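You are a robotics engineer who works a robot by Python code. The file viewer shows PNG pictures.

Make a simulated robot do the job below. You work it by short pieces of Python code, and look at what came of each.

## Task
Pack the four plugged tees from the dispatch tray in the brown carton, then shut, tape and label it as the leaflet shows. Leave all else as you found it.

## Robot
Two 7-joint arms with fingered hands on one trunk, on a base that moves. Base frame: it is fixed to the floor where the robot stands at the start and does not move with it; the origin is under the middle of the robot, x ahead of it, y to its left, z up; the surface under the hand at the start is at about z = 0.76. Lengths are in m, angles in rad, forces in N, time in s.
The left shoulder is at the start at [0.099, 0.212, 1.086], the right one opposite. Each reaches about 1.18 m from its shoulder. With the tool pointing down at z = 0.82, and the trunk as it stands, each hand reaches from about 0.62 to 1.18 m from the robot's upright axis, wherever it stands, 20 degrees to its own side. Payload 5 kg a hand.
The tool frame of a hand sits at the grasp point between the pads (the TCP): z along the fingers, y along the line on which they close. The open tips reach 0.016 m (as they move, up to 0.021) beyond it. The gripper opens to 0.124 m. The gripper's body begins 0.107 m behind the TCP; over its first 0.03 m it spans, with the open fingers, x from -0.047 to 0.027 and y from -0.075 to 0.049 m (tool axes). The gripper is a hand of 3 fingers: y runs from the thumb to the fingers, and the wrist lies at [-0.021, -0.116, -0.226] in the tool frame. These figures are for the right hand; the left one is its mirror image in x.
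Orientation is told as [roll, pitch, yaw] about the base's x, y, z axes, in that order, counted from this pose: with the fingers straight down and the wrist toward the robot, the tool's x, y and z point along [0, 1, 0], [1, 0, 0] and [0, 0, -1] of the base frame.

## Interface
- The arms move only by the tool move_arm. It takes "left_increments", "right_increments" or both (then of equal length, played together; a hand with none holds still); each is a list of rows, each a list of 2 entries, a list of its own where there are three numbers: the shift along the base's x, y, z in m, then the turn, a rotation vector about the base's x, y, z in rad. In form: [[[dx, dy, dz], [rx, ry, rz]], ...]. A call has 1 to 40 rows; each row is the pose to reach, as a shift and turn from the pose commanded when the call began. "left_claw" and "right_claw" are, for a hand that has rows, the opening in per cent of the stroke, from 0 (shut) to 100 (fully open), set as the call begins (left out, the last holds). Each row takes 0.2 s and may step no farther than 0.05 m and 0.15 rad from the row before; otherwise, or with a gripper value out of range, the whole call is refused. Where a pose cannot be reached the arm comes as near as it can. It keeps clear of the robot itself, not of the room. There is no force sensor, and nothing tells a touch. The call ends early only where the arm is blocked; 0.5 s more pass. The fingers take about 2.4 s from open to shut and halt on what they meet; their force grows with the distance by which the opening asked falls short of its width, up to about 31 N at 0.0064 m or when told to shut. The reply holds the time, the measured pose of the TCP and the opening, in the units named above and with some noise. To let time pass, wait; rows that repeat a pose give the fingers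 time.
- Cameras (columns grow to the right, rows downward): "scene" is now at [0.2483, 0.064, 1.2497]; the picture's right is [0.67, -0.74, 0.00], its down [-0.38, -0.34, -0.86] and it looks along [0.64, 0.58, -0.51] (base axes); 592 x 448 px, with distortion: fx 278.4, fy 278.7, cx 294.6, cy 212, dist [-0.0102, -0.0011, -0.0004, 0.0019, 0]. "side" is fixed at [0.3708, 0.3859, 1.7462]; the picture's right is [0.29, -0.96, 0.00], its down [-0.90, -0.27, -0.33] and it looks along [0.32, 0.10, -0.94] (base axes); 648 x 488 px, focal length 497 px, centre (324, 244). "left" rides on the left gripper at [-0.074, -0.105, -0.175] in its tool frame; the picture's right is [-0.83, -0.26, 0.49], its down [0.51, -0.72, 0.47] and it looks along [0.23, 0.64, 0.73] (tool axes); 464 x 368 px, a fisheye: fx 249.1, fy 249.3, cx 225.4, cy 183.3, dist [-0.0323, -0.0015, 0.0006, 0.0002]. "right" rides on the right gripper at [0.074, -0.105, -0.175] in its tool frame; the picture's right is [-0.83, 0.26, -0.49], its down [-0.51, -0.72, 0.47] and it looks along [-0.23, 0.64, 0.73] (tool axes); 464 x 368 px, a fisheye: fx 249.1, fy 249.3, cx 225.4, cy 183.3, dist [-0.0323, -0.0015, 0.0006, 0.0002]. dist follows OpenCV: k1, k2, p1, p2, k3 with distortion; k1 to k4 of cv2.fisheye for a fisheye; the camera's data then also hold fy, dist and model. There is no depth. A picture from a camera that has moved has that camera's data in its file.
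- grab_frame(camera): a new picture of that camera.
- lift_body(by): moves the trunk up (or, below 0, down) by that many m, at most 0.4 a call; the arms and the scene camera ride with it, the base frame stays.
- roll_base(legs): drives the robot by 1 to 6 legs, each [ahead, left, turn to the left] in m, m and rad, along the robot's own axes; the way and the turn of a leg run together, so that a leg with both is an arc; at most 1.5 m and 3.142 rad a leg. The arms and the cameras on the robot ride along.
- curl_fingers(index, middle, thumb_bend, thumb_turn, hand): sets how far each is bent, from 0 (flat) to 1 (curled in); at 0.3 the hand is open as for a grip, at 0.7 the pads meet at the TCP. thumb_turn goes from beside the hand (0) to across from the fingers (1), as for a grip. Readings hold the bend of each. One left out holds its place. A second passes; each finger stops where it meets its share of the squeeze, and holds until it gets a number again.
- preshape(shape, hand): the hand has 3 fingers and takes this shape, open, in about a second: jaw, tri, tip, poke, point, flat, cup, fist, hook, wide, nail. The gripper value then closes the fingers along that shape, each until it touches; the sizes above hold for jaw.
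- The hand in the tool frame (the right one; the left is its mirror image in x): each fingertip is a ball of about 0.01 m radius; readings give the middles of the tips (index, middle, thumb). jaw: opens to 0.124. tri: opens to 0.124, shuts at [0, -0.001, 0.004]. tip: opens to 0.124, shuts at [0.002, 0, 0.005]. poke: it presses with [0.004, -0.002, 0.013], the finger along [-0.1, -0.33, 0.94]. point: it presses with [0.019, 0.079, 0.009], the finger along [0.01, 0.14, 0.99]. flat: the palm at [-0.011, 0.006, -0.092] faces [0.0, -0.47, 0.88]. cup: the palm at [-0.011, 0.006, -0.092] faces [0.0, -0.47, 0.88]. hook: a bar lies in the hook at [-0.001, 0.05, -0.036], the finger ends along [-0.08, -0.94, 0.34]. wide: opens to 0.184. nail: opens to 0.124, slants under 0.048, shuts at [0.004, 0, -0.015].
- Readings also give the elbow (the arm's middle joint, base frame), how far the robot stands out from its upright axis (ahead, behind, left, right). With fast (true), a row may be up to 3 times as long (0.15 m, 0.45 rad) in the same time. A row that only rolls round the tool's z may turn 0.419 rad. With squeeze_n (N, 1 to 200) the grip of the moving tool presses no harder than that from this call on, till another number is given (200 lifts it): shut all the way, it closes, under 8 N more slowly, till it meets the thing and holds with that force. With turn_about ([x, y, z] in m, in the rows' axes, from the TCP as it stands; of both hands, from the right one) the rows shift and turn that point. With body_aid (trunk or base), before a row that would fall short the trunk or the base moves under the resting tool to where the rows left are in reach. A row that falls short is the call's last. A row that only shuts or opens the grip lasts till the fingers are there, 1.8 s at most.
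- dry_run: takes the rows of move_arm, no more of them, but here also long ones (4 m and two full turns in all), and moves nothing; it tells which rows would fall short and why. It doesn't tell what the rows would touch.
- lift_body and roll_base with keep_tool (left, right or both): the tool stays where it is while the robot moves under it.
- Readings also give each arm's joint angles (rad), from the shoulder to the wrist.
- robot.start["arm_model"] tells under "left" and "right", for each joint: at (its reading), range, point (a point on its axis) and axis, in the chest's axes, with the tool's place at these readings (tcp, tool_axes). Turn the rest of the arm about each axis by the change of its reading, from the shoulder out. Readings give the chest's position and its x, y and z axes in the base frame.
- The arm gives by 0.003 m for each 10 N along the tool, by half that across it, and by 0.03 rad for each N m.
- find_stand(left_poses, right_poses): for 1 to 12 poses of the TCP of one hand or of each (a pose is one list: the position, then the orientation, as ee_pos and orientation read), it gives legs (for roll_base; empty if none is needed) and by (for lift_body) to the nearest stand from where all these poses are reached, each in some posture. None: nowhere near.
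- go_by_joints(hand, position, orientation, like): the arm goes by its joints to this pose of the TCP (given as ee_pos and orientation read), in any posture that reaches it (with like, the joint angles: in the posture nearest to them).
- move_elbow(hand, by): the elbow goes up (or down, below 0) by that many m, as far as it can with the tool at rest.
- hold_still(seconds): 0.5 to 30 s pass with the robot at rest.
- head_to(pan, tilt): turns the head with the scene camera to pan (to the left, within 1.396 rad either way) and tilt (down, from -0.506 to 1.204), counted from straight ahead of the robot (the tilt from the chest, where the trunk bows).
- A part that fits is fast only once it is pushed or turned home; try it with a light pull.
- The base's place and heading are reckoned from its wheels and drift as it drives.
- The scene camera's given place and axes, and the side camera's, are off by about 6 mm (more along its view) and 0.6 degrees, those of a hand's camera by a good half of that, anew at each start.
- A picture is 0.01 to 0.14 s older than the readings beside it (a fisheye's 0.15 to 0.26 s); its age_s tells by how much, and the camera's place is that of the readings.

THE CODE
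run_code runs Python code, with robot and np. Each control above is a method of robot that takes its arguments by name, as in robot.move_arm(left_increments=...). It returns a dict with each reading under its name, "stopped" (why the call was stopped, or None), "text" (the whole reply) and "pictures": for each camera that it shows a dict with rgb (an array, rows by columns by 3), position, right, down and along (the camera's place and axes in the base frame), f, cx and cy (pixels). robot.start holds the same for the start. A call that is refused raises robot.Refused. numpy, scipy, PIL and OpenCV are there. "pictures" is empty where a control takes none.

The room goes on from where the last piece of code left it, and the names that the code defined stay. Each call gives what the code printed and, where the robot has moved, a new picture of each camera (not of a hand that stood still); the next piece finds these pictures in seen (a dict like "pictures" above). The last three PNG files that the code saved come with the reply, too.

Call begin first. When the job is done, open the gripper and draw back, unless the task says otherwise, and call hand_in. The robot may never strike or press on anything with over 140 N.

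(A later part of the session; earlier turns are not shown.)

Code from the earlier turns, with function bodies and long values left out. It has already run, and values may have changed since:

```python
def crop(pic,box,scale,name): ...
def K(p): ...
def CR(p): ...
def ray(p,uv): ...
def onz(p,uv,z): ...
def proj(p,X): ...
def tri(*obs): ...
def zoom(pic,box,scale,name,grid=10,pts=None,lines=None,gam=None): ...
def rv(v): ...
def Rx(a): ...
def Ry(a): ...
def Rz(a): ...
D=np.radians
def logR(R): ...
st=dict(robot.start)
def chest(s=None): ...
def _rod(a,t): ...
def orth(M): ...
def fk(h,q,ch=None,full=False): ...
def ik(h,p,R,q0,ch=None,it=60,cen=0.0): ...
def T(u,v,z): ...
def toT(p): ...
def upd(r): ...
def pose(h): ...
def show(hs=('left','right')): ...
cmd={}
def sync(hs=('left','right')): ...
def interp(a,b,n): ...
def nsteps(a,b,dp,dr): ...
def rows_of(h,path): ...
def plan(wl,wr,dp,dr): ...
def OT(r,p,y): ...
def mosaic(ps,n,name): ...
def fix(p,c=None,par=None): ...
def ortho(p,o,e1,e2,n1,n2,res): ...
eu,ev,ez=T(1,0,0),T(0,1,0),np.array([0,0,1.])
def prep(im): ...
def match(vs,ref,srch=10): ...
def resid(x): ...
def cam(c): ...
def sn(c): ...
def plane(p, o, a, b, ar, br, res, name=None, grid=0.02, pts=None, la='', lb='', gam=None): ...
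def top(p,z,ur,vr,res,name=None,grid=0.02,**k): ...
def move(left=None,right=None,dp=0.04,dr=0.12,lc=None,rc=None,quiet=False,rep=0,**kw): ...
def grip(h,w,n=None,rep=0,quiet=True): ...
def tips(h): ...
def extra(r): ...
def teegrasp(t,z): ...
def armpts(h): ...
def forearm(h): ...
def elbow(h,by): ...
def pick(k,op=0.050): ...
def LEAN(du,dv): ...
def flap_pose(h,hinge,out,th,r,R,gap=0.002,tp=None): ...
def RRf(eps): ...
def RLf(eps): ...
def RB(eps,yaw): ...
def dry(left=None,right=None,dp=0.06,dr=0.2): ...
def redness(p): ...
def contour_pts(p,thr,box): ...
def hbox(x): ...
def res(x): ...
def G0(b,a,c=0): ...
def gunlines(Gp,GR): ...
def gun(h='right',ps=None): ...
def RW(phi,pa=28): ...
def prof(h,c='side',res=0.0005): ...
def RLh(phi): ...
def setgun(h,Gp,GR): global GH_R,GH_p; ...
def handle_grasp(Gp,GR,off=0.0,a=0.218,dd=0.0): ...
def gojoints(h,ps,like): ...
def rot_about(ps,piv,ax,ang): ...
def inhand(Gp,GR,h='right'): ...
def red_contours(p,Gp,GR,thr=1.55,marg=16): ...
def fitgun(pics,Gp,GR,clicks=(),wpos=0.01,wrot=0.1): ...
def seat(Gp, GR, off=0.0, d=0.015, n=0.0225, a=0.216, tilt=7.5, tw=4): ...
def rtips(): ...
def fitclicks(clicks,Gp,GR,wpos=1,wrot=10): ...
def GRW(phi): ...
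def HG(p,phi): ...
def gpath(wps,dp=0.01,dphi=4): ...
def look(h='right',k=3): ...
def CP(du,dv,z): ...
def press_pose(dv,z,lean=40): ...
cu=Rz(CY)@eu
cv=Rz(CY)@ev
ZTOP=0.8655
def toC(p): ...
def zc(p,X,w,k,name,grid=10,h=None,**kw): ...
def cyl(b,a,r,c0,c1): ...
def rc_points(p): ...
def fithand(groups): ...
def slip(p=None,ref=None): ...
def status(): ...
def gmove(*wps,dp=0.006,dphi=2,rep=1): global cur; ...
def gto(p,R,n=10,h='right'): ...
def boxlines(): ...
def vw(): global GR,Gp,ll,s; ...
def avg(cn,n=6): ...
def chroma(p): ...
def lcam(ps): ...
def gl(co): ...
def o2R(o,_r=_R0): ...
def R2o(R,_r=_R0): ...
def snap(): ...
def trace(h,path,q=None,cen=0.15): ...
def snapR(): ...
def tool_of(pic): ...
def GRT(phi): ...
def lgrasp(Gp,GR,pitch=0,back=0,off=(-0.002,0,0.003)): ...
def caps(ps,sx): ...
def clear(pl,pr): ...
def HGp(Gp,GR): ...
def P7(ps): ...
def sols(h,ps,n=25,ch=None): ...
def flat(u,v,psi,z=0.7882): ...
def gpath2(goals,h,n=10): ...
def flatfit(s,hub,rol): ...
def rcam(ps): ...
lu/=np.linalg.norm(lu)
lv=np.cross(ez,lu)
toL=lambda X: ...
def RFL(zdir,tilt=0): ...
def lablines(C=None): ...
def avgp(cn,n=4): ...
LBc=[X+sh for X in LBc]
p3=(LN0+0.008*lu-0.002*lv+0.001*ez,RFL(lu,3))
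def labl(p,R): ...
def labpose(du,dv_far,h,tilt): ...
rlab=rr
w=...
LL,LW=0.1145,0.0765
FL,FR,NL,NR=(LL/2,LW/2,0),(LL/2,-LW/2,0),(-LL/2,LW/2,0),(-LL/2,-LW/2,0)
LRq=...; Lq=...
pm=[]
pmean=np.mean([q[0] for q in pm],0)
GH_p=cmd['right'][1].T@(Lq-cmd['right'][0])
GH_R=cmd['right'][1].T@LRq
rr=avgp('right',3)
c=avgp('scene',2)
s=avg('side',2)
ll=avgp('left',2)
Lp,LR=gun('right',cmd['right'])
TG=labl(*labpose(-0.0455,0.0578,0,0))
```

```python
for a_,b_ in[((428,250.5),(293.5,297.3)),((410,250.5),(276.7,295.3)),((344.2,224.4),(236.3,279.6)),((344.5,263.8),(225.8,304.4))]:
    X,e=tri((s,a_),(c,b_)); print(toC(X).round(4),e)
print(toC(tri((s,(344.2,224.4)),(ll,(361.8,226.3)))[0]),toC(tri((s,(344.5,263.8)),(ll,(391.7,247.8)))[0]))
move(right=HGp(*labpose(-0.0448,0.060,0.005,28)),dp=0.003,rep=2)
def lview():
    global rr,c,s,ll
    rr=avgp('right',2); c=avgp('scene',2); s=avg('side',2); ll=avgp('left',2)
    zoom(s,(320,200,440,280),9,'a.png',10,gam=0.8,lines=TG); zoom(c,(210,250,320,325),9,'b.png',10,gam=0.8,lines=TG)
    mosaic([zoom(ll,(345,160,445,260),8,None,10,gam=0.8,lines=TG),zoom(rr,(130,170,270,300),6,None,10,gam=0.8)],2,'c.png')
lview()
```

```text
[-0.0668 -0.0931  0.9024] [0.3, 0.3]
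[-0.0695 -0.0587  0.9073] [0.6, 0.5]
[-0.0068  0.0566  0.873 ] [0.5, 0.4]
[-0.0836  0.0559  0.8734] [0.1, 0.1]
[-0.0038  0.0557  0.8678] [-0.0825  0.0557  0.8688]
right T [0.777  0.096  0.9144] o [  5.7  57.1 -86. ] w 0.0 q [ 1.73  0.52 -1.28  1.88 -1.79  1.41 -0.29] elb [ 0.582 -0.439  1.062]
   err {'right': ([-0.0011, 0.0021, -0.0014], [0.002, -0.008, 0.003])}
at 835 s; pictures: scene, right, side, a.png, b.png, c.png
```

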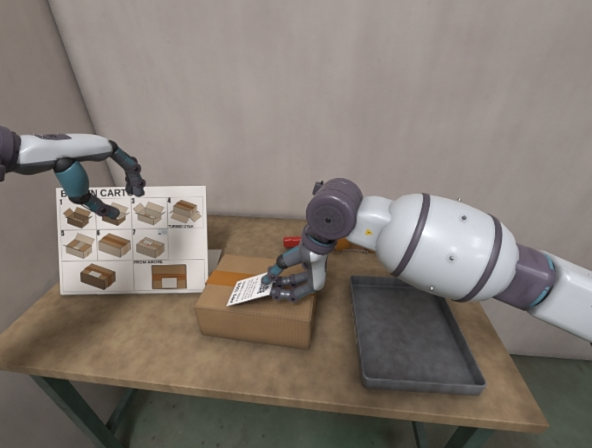

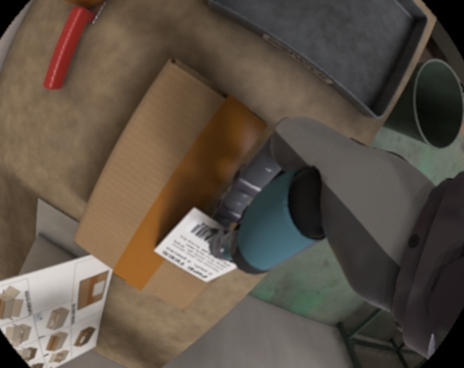

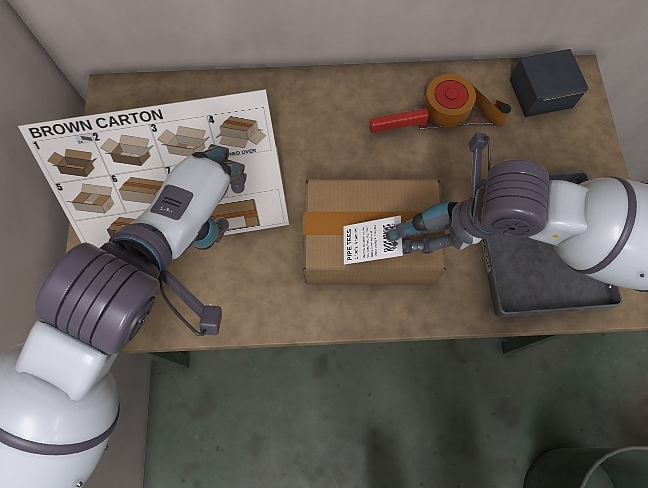

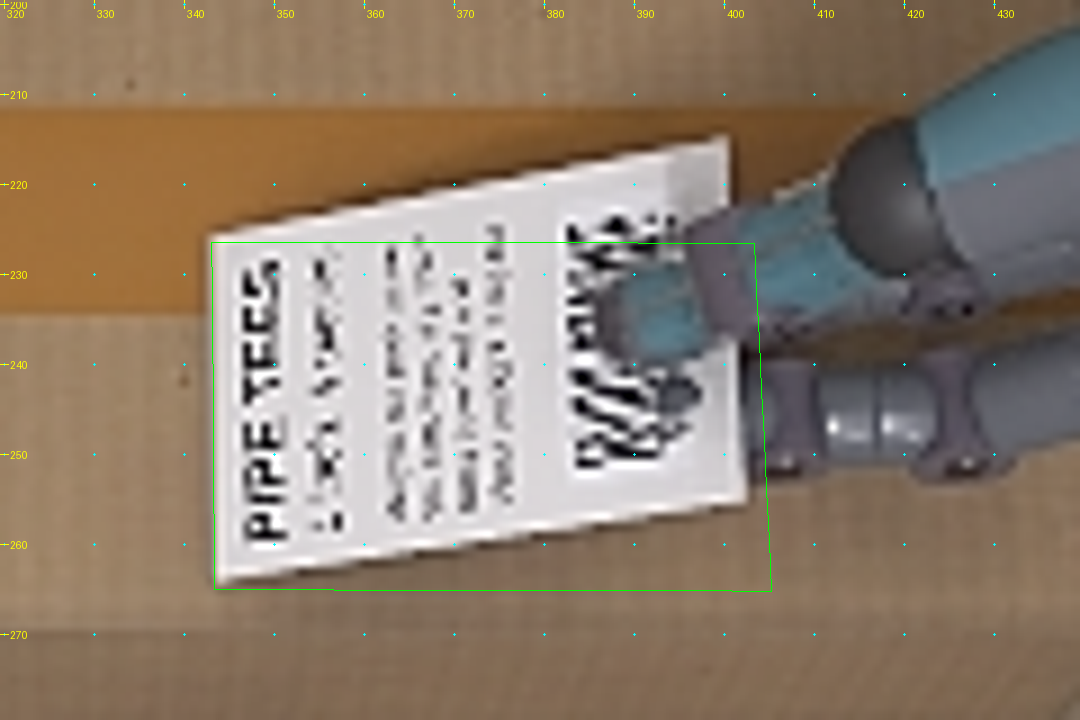

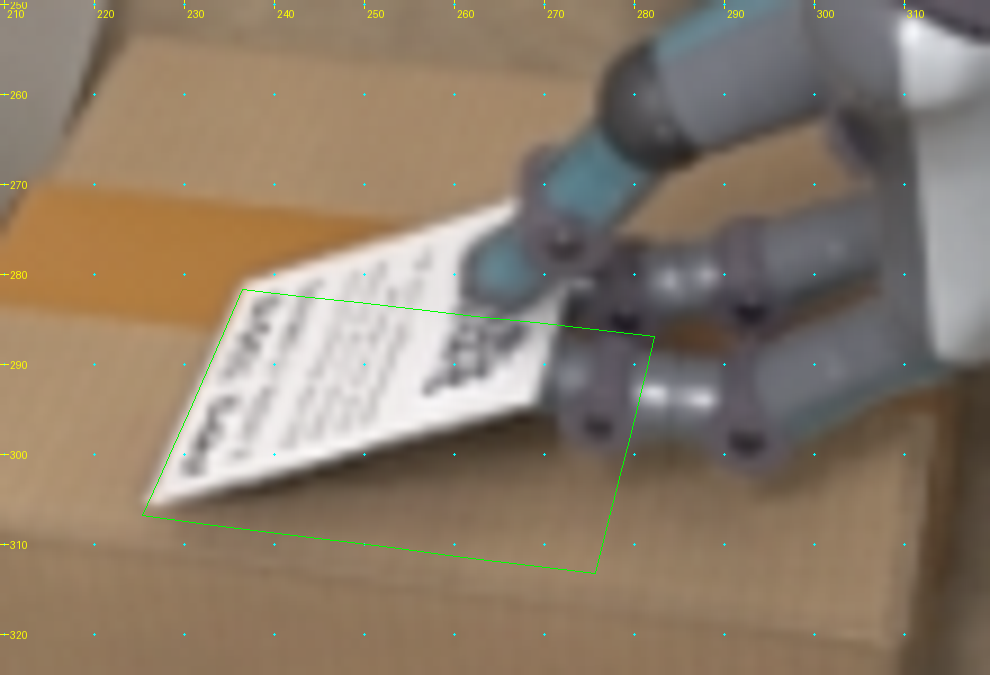

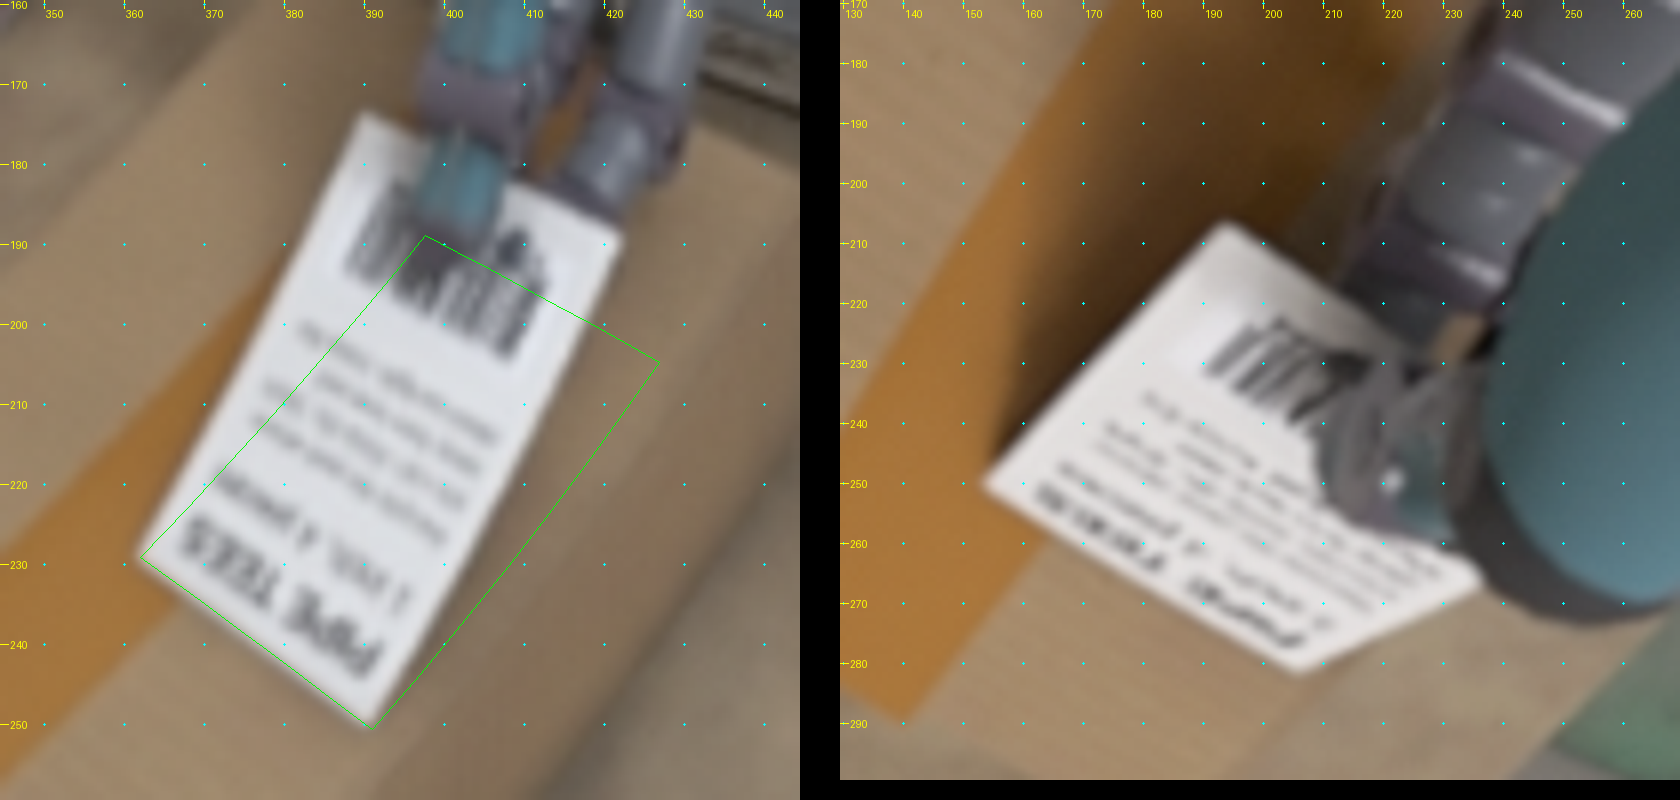

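```python
move(right=(cmd['right'][0]-0.0015*ez,cmd['right'][1]),rep=1,quiet=True)
move(right=cmd['right'],rc=11,rep=3); print(st['right_fingertips'])
lview()
```

```text
right T [0.777  0.0944 0.9137] o [  5.6  57.1 -85.9] w 0.0143 q [ 1.73  0.52 -1.28  1.88 -1.79  1.41 -0.29] elb [ 0.582 -0.439  1.062]
   err {'right': ([-0.0012, 0.0005, -0.0006], [0.001, -0.007, 0.008])}
[[0.0082, 0.0157, 0.0049], [-0.0163, 0.0162, 0.005], [-0.0001, -0.018, 0.0026]]
at 838 s; pictures: scene, right, side, a.png, b.png, c.png
```

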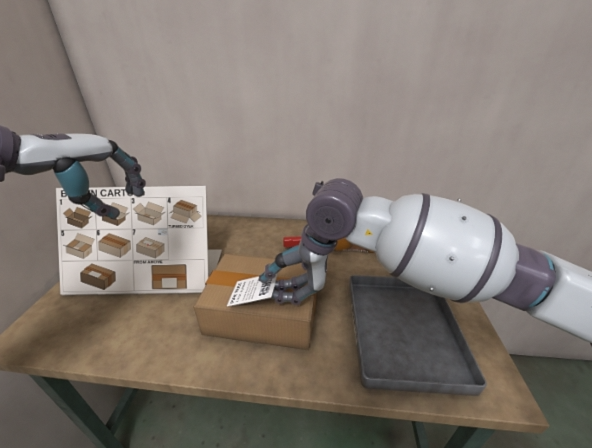

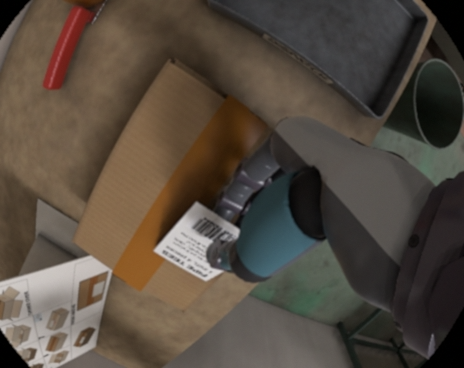

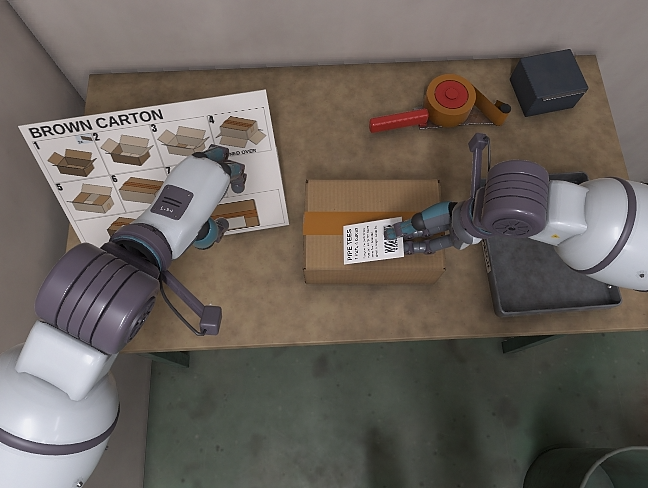

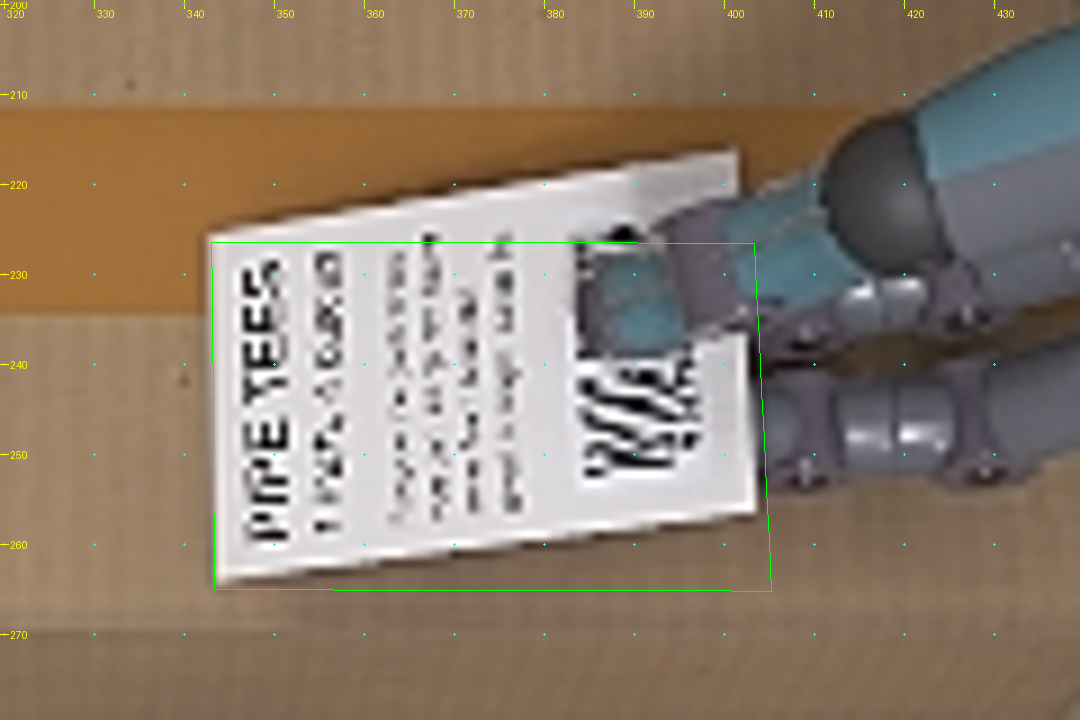

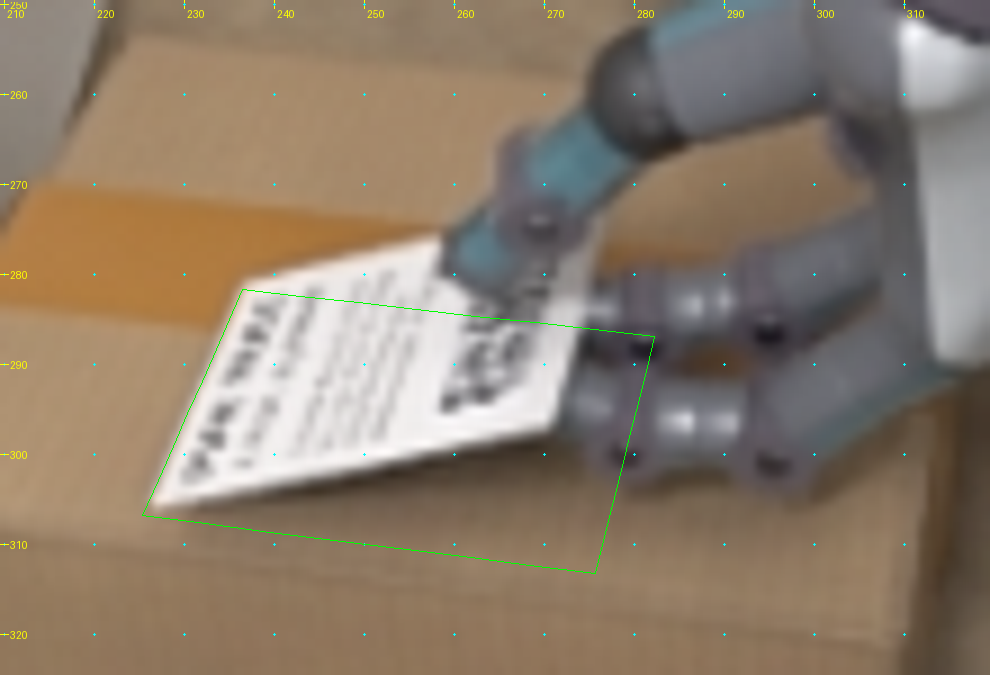

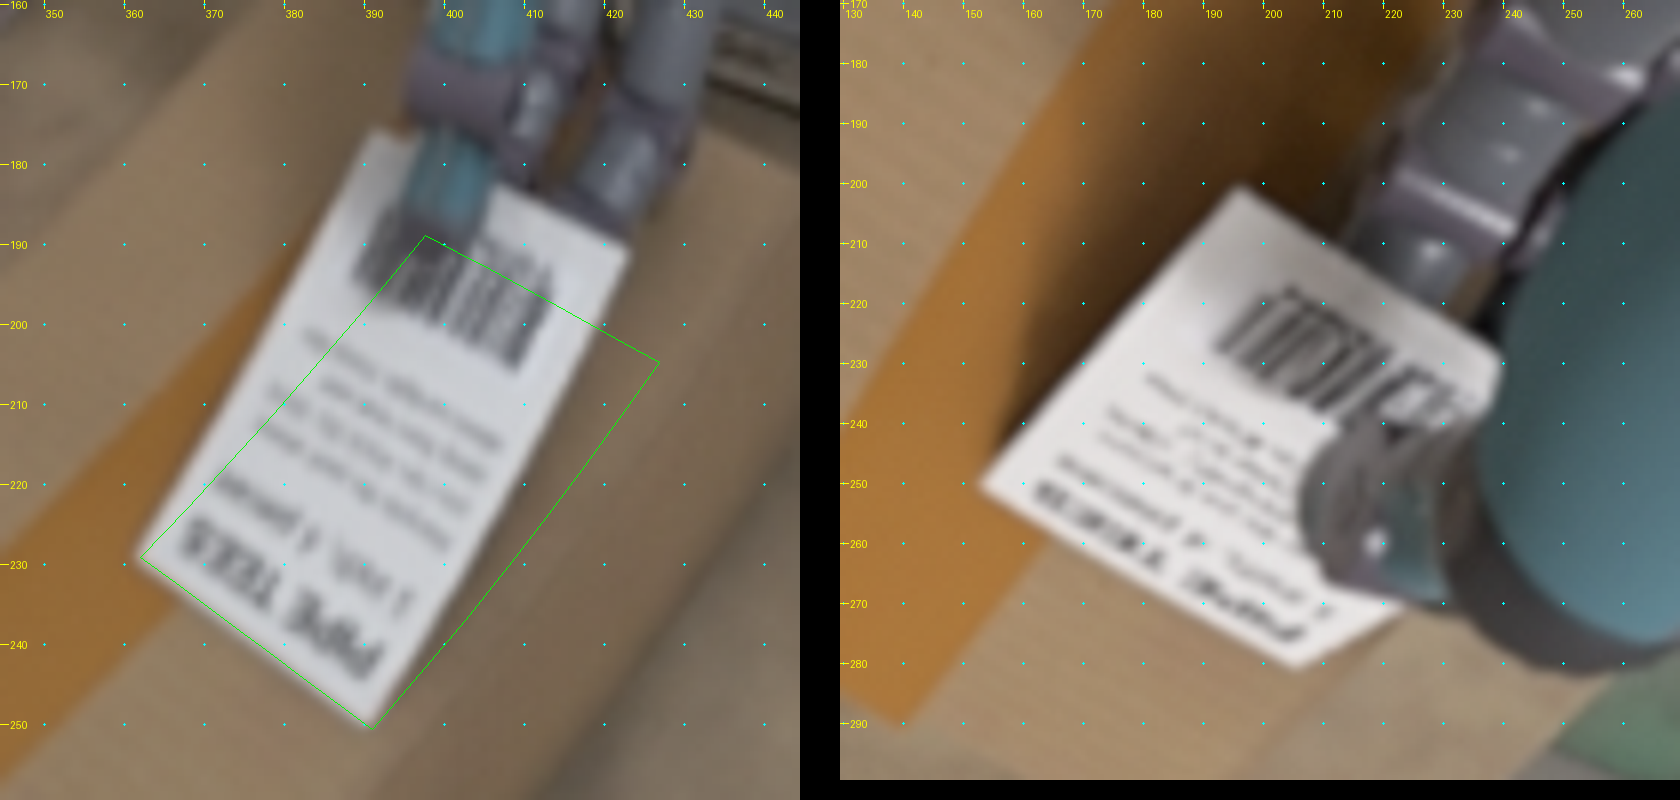

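```python
move(right=(cmd['right'][0]-0.007*cv,cmd['right'][1]),dp=0.004,rep=1)
lview()
```

```text
right T [0.7783 0.0866 0.9144] o [  5.6  57.1 -86.3] w 0.0143 q [ 1.73  0.54 -1.28  1.89 -1.79  1.41 -0.3 ] elb [ 0.579 -0.444  1.06 ]
   err {'right': ([0.0006, -0.0003, 0.0001], [0.001, -0.007, 0.0])}
at 839 s; pictures: scene, right, side, a.png, b.png, c.png
```

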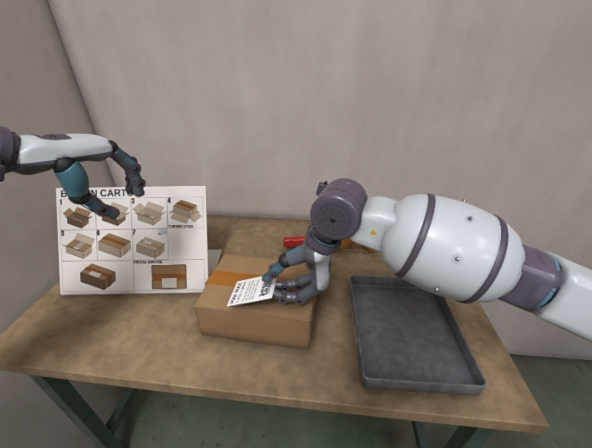

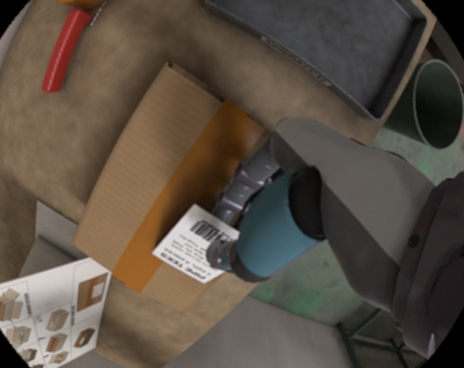

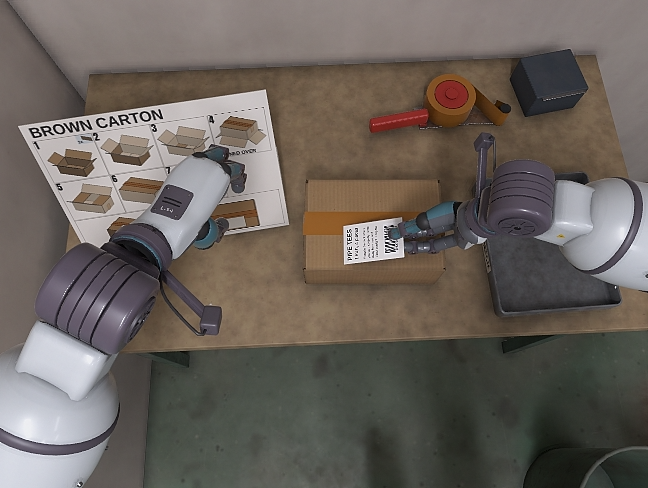

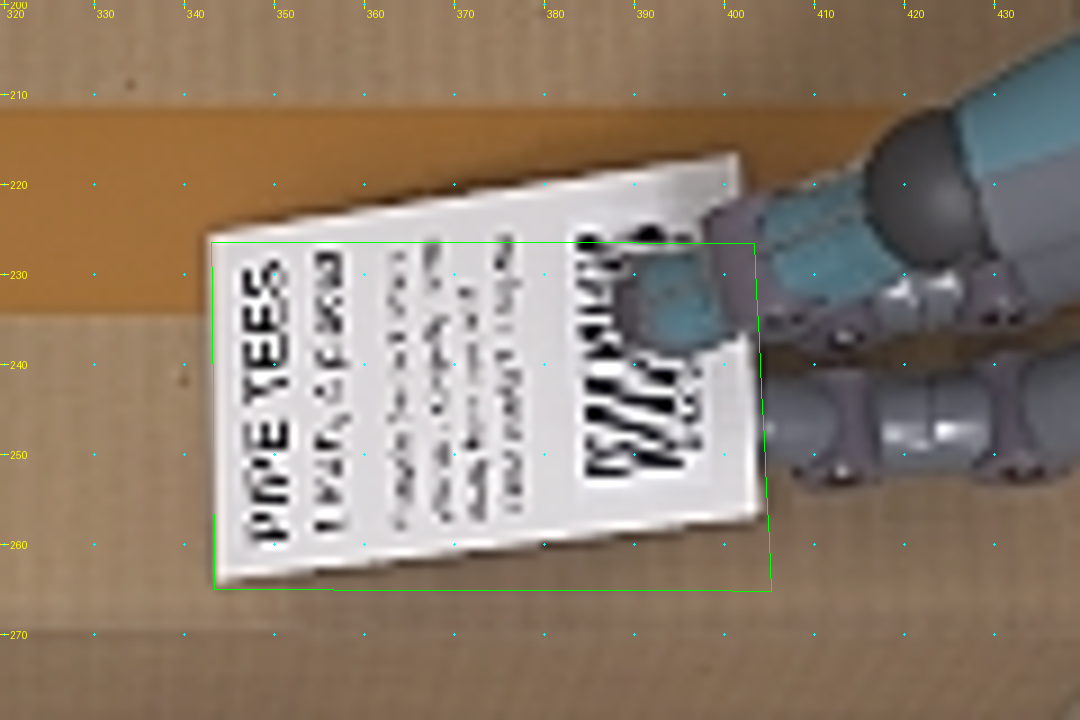

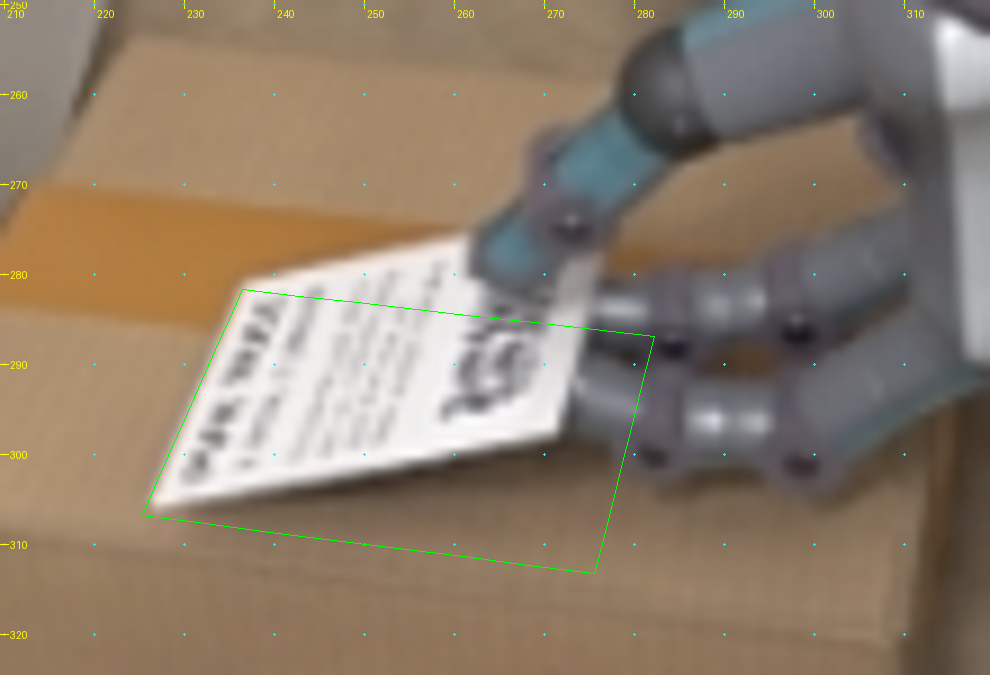

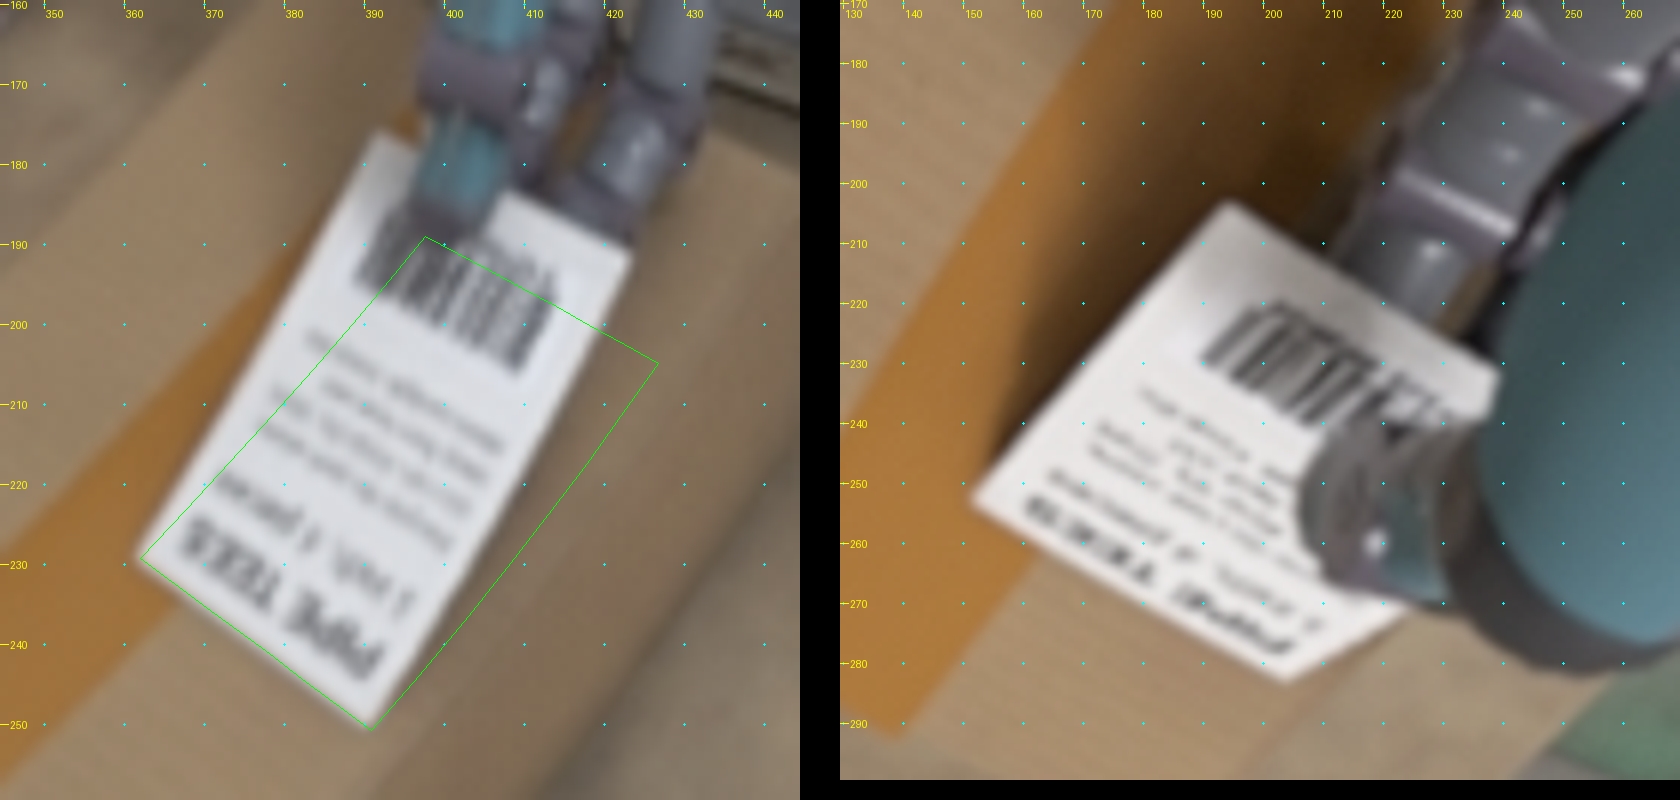

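```python
move(right=(cmd['right'][0]-0.032*cv-0.002*ez,cmd['right'][1]),dp=0.003,rep=2)
lview()
```

```text
right T [0.7756 0.055  0.9119] o [  5.6  57.1 -86.3] w 0.0143 q [ 1.71  0.6  -1.26  1.92 -1.78  1.4  -0.33] elb [ 0.565 -0.471  1.061]
   err {'right': ([-0.0003, 0.0001, -0.0004], [0.001, -0.007, 0.0])}
at 841 s; pictures: scene, right, side, a.png, b.png, c.png
```

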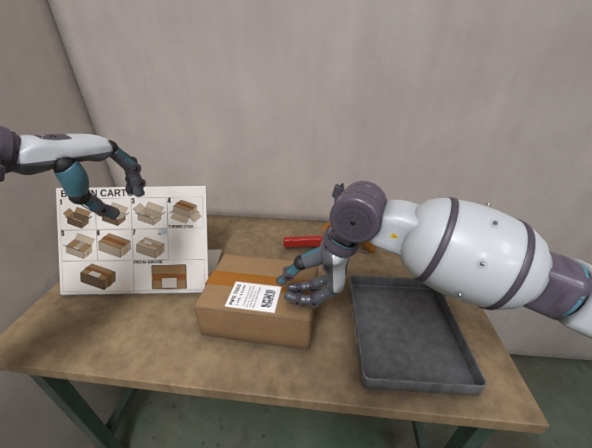

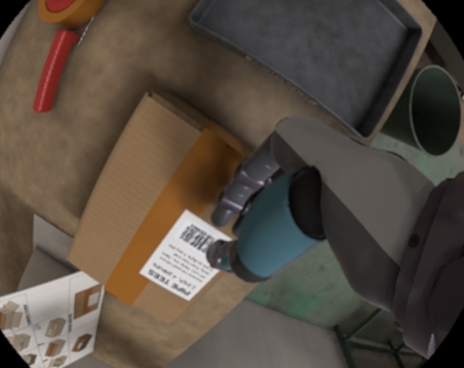

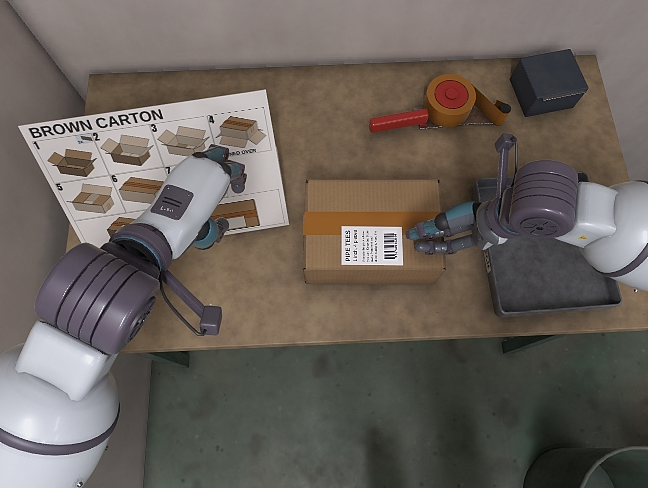

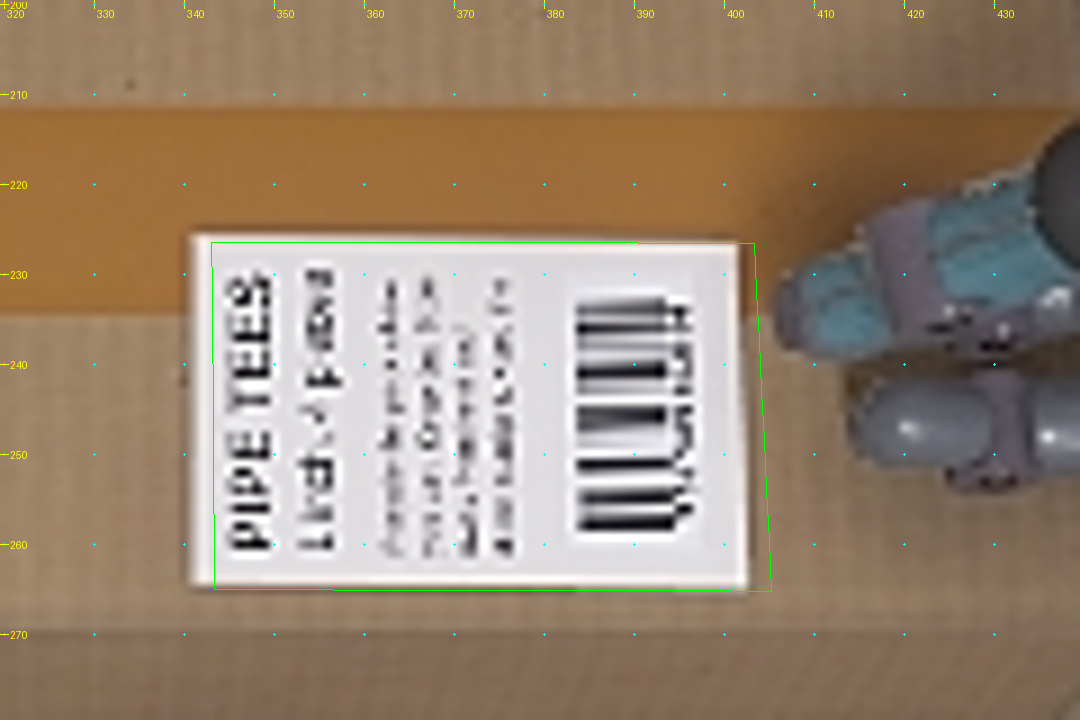

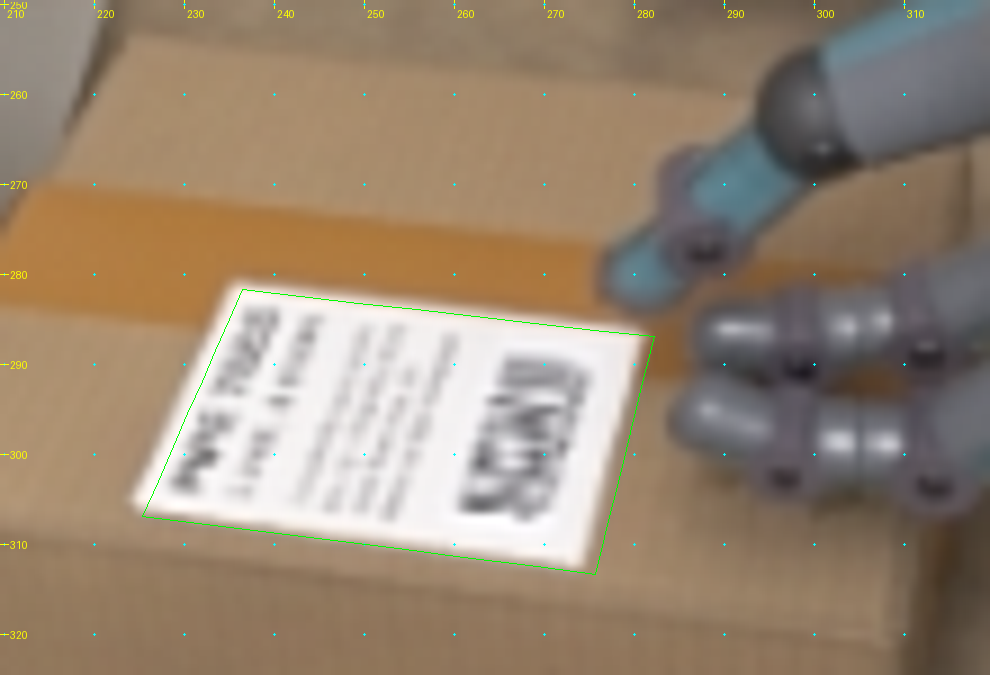

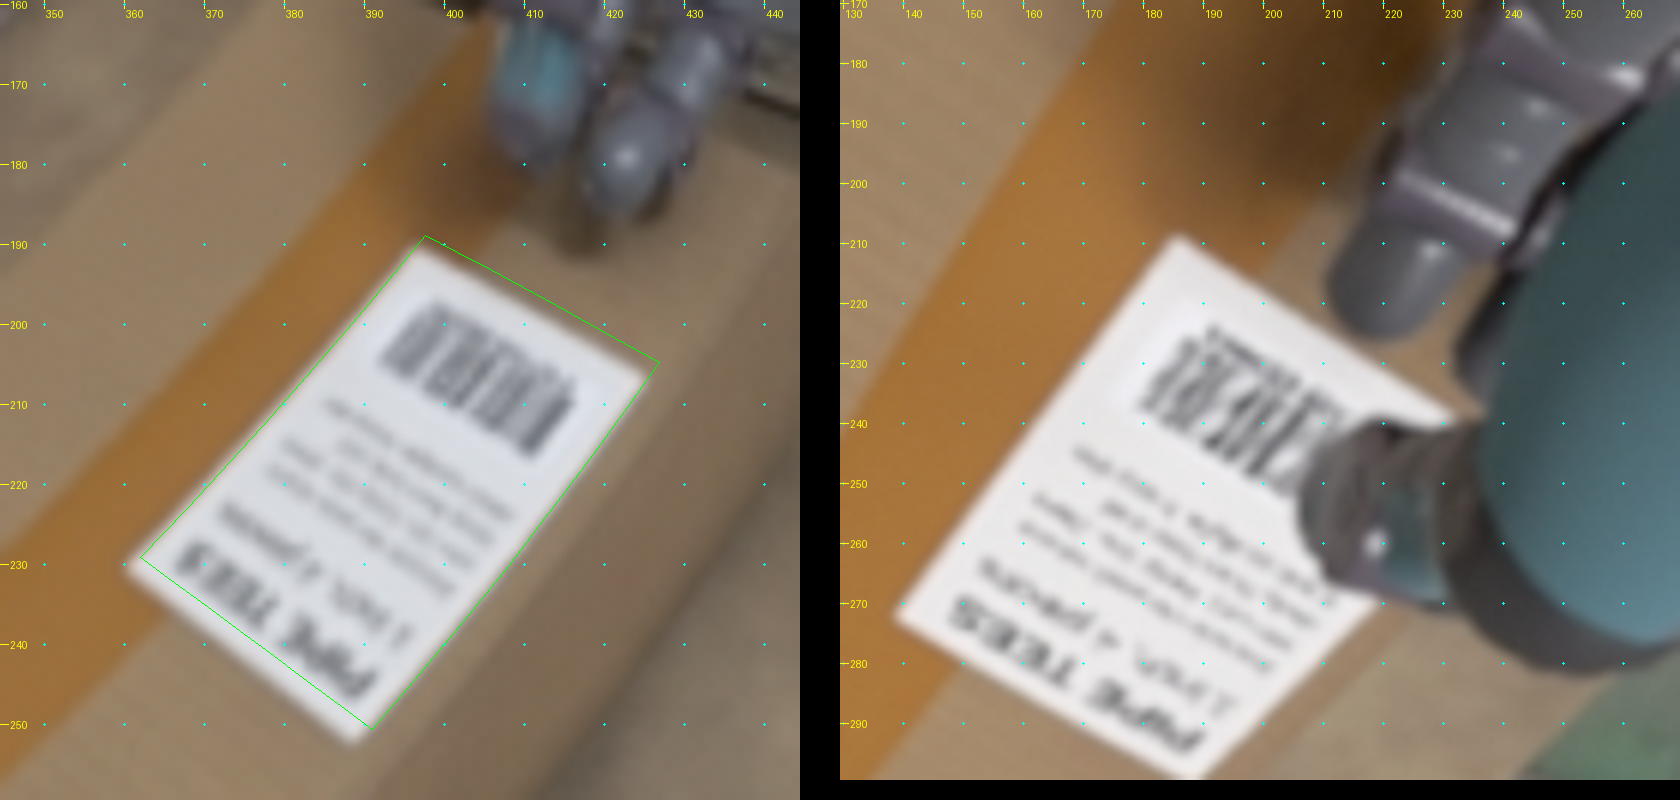

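```python
LC4=[toC(onz(s,uv,ZTOP+0.0008)) for uv in[(340.6,225.5),(401.6,226.4),(402.7,265.2),(340.7,264.6)]]; print(np.round(LC4,4),np.mean(LC4,0))
LDU,LDV=np.mean(LC4,0)[:2]
pR,RR_=cmd['right']
w=[(pR-0.02*cv+0.10*ez,RR_),(T(0.82,-0.28,1.08),RFL(Rz(D(25))@eu,25))]
if dry(right=w): move(right=w); forearm('right')
RP_=OT(0,0,-45)
def lp(du,dv,h): return (CP(LDU+du,LDV+dv,ZTOP+0.0008+0.0148+h),RP_)
w=[(T(0.76,0.26,1.05),OT(0,-10,-35)),lp(0,0,0.03)]
if dry(left=w+[lp(0.025,-0.045,0),lp(-0.025,0.045,0)]):
    move(left=w,lc=0,squeeze_n=15,rep=3); forearm('left'); print(st['left_fingertips'])
```

```text
[[-0.0057  0.0625  0.8663]
 [-0.0073 -0.0533  0.8663]
 [-0.084  -0.0518  0.8663]
 [-0.0831  0.0628  0.8663]] [-0.045   0.005   0.8663]
['every row is in reach']
right T [ 0.82   -0.2785  1.0808] o [   0.6   65.  -154.2] w 0.0143 q [ 1.79  1.14 -1.03  2.13 -1.78  1.44  0.5 ] elb [ 0.398 -0.65   1.151]
   err {'right': ([0.0, 0.0015, 0.0008], [-0.004, -0.002, 0.004])}
right elbow [ 0.399 -0.648  1.154] bulge [ 0.563 -0.475  1.225] wrist [ 0.671 -0.322  1.281]
['every row is in reach']
left T [0.7766 0.135  0.9091] o [ -0.2   0.3 -45.4] w 0.0001 q [ 1.23  0.81 -0.63  2.06  1.09 -1.37  0.1 ] elb [0.431 0.531 0.96 ]
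   err {'left': ([-0.0023, 0.0004, -0.002], [0.001, 0.006, -0.007])}
left elbow [0.43  0.527 0.962] bulge [0.6   0.369 1.053] wrist [0.71  0.231 1.135]
[[-0.0083, 0.0055, 0.0053], [0.0152, 0.0028, 0.0024], [0.0, -0.0071, 0.0037]]
at 847 s; pictures: scene, right, left, side
```

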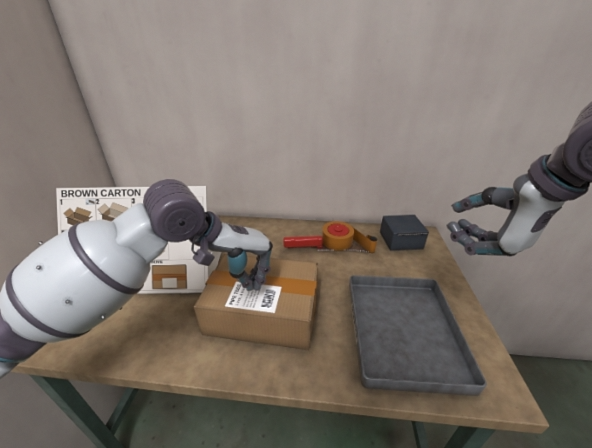

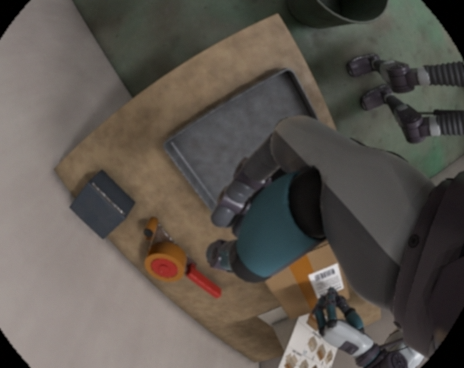

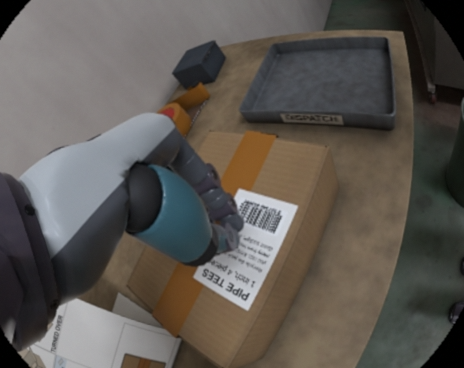

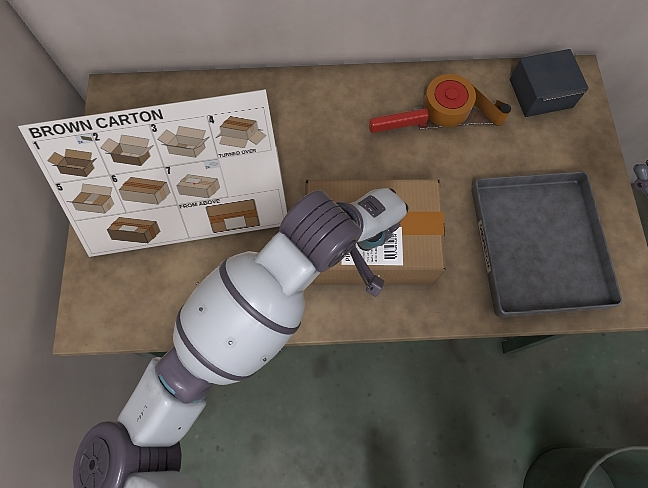

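```python
def give(h='left',n=4):
    E=[]
    for _ in range(n):
        r=upd(robot.grab_frame(camera='side')); p_,R_=pose(h); E.append(np.r_[toT(p_-cmd[h][0]),toT(logR(R_@cmd[h][1].T))])
    return np.mean(E,0)
A=[]
for h_ in(0.005,0.001,-0.001,-0.003,-0.005):
    move(left=lp(0,0,h_),dp=0.008,rep=2,quiet=True); g_=give(); print(h_,g_.round(4),st['left_fingertips'])
    A.append(zoom(avg('left',2),(180,170,310,320),3.5,None,0,gam=0.8))
mosaic(A,5,'a.png')
```

```text
0.005 [-0.001   0.0018 -0.0039  0.      0.0071 -0.0072] [[-0.0083, 0.0055, 0.0053], [0.0152, 0.0028, 0.0024], [0.0, -0.0071, 0.0037]]
0.001 [-0.002   0.0019 -0.0006  0.      0.0042 -0.0072] [[-0.0083, 0.0055, 0.0053], [0.0152, 0.0028, 0.0024], [0.0, -0.0071, 0.0037]]
-0.001 [-0.0015  0.0011  0.0018 -0.0014  0.0057 -0.0072] [[-0.0083, 0.0055, 0.0053], [0.0152, 0.0028, 0.0024], [0.0, -0.0071, 0.0037]]
-0.003 [-0.0012  0.001   0.0037 -0.0014  0.0057 -0.0072] [[-0.0083, 0.0055, 0.0053], [0.0152, 0.0028, 0.0024], [0.0, -0.0071, 0.0037]]
-0.005 [-0.0015  0.0012  0.0057 -0.0049  0.0007 -0.0052] [[-0.0083, 0.0055, 0.0053], [0.0152, 0.0028, 0.0024], [0.0, -0.0071, 0.0037]]
at 851 s; pictures: scene, left, side
```

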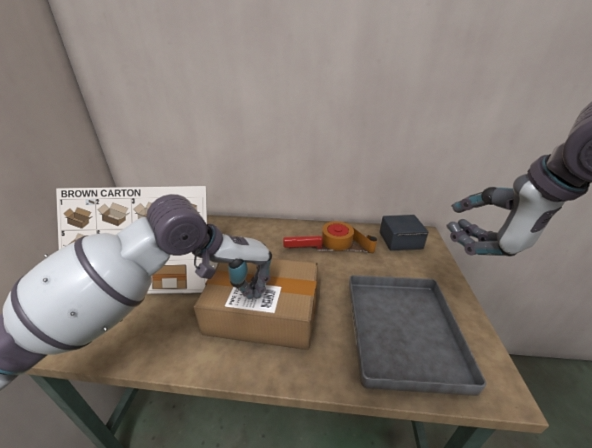

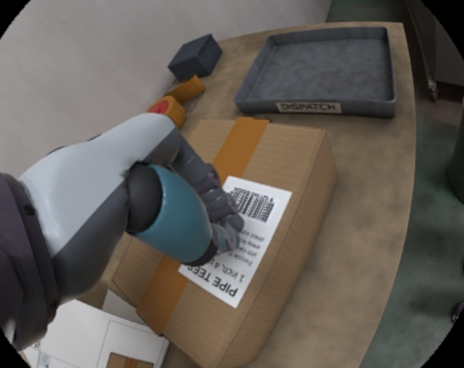

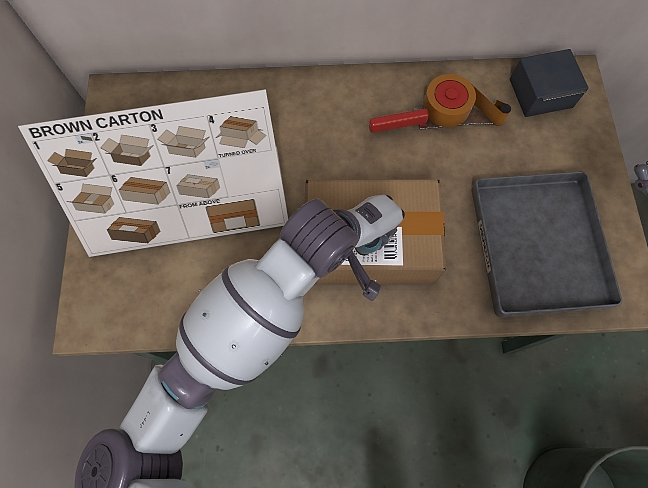

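```python
move(left=lp(0,0,0.018),dp=0.008,rep=1,quiet=True); print(give().round(4))
la=avgp('left',3); s=avg('side',2)
zoom(la,(100,100,360,368),4,'a.png',20,gam=0.8,lines=[[CP(q[0],q[1],q[2]) for q in LC4+[LC4[0]]]]+boxlines())
```

```text
[-0.0006  0.0016 -0.002   0.      0.0028 -0.0052]
at 852 s; pictures: scene, left, side, a.png
```

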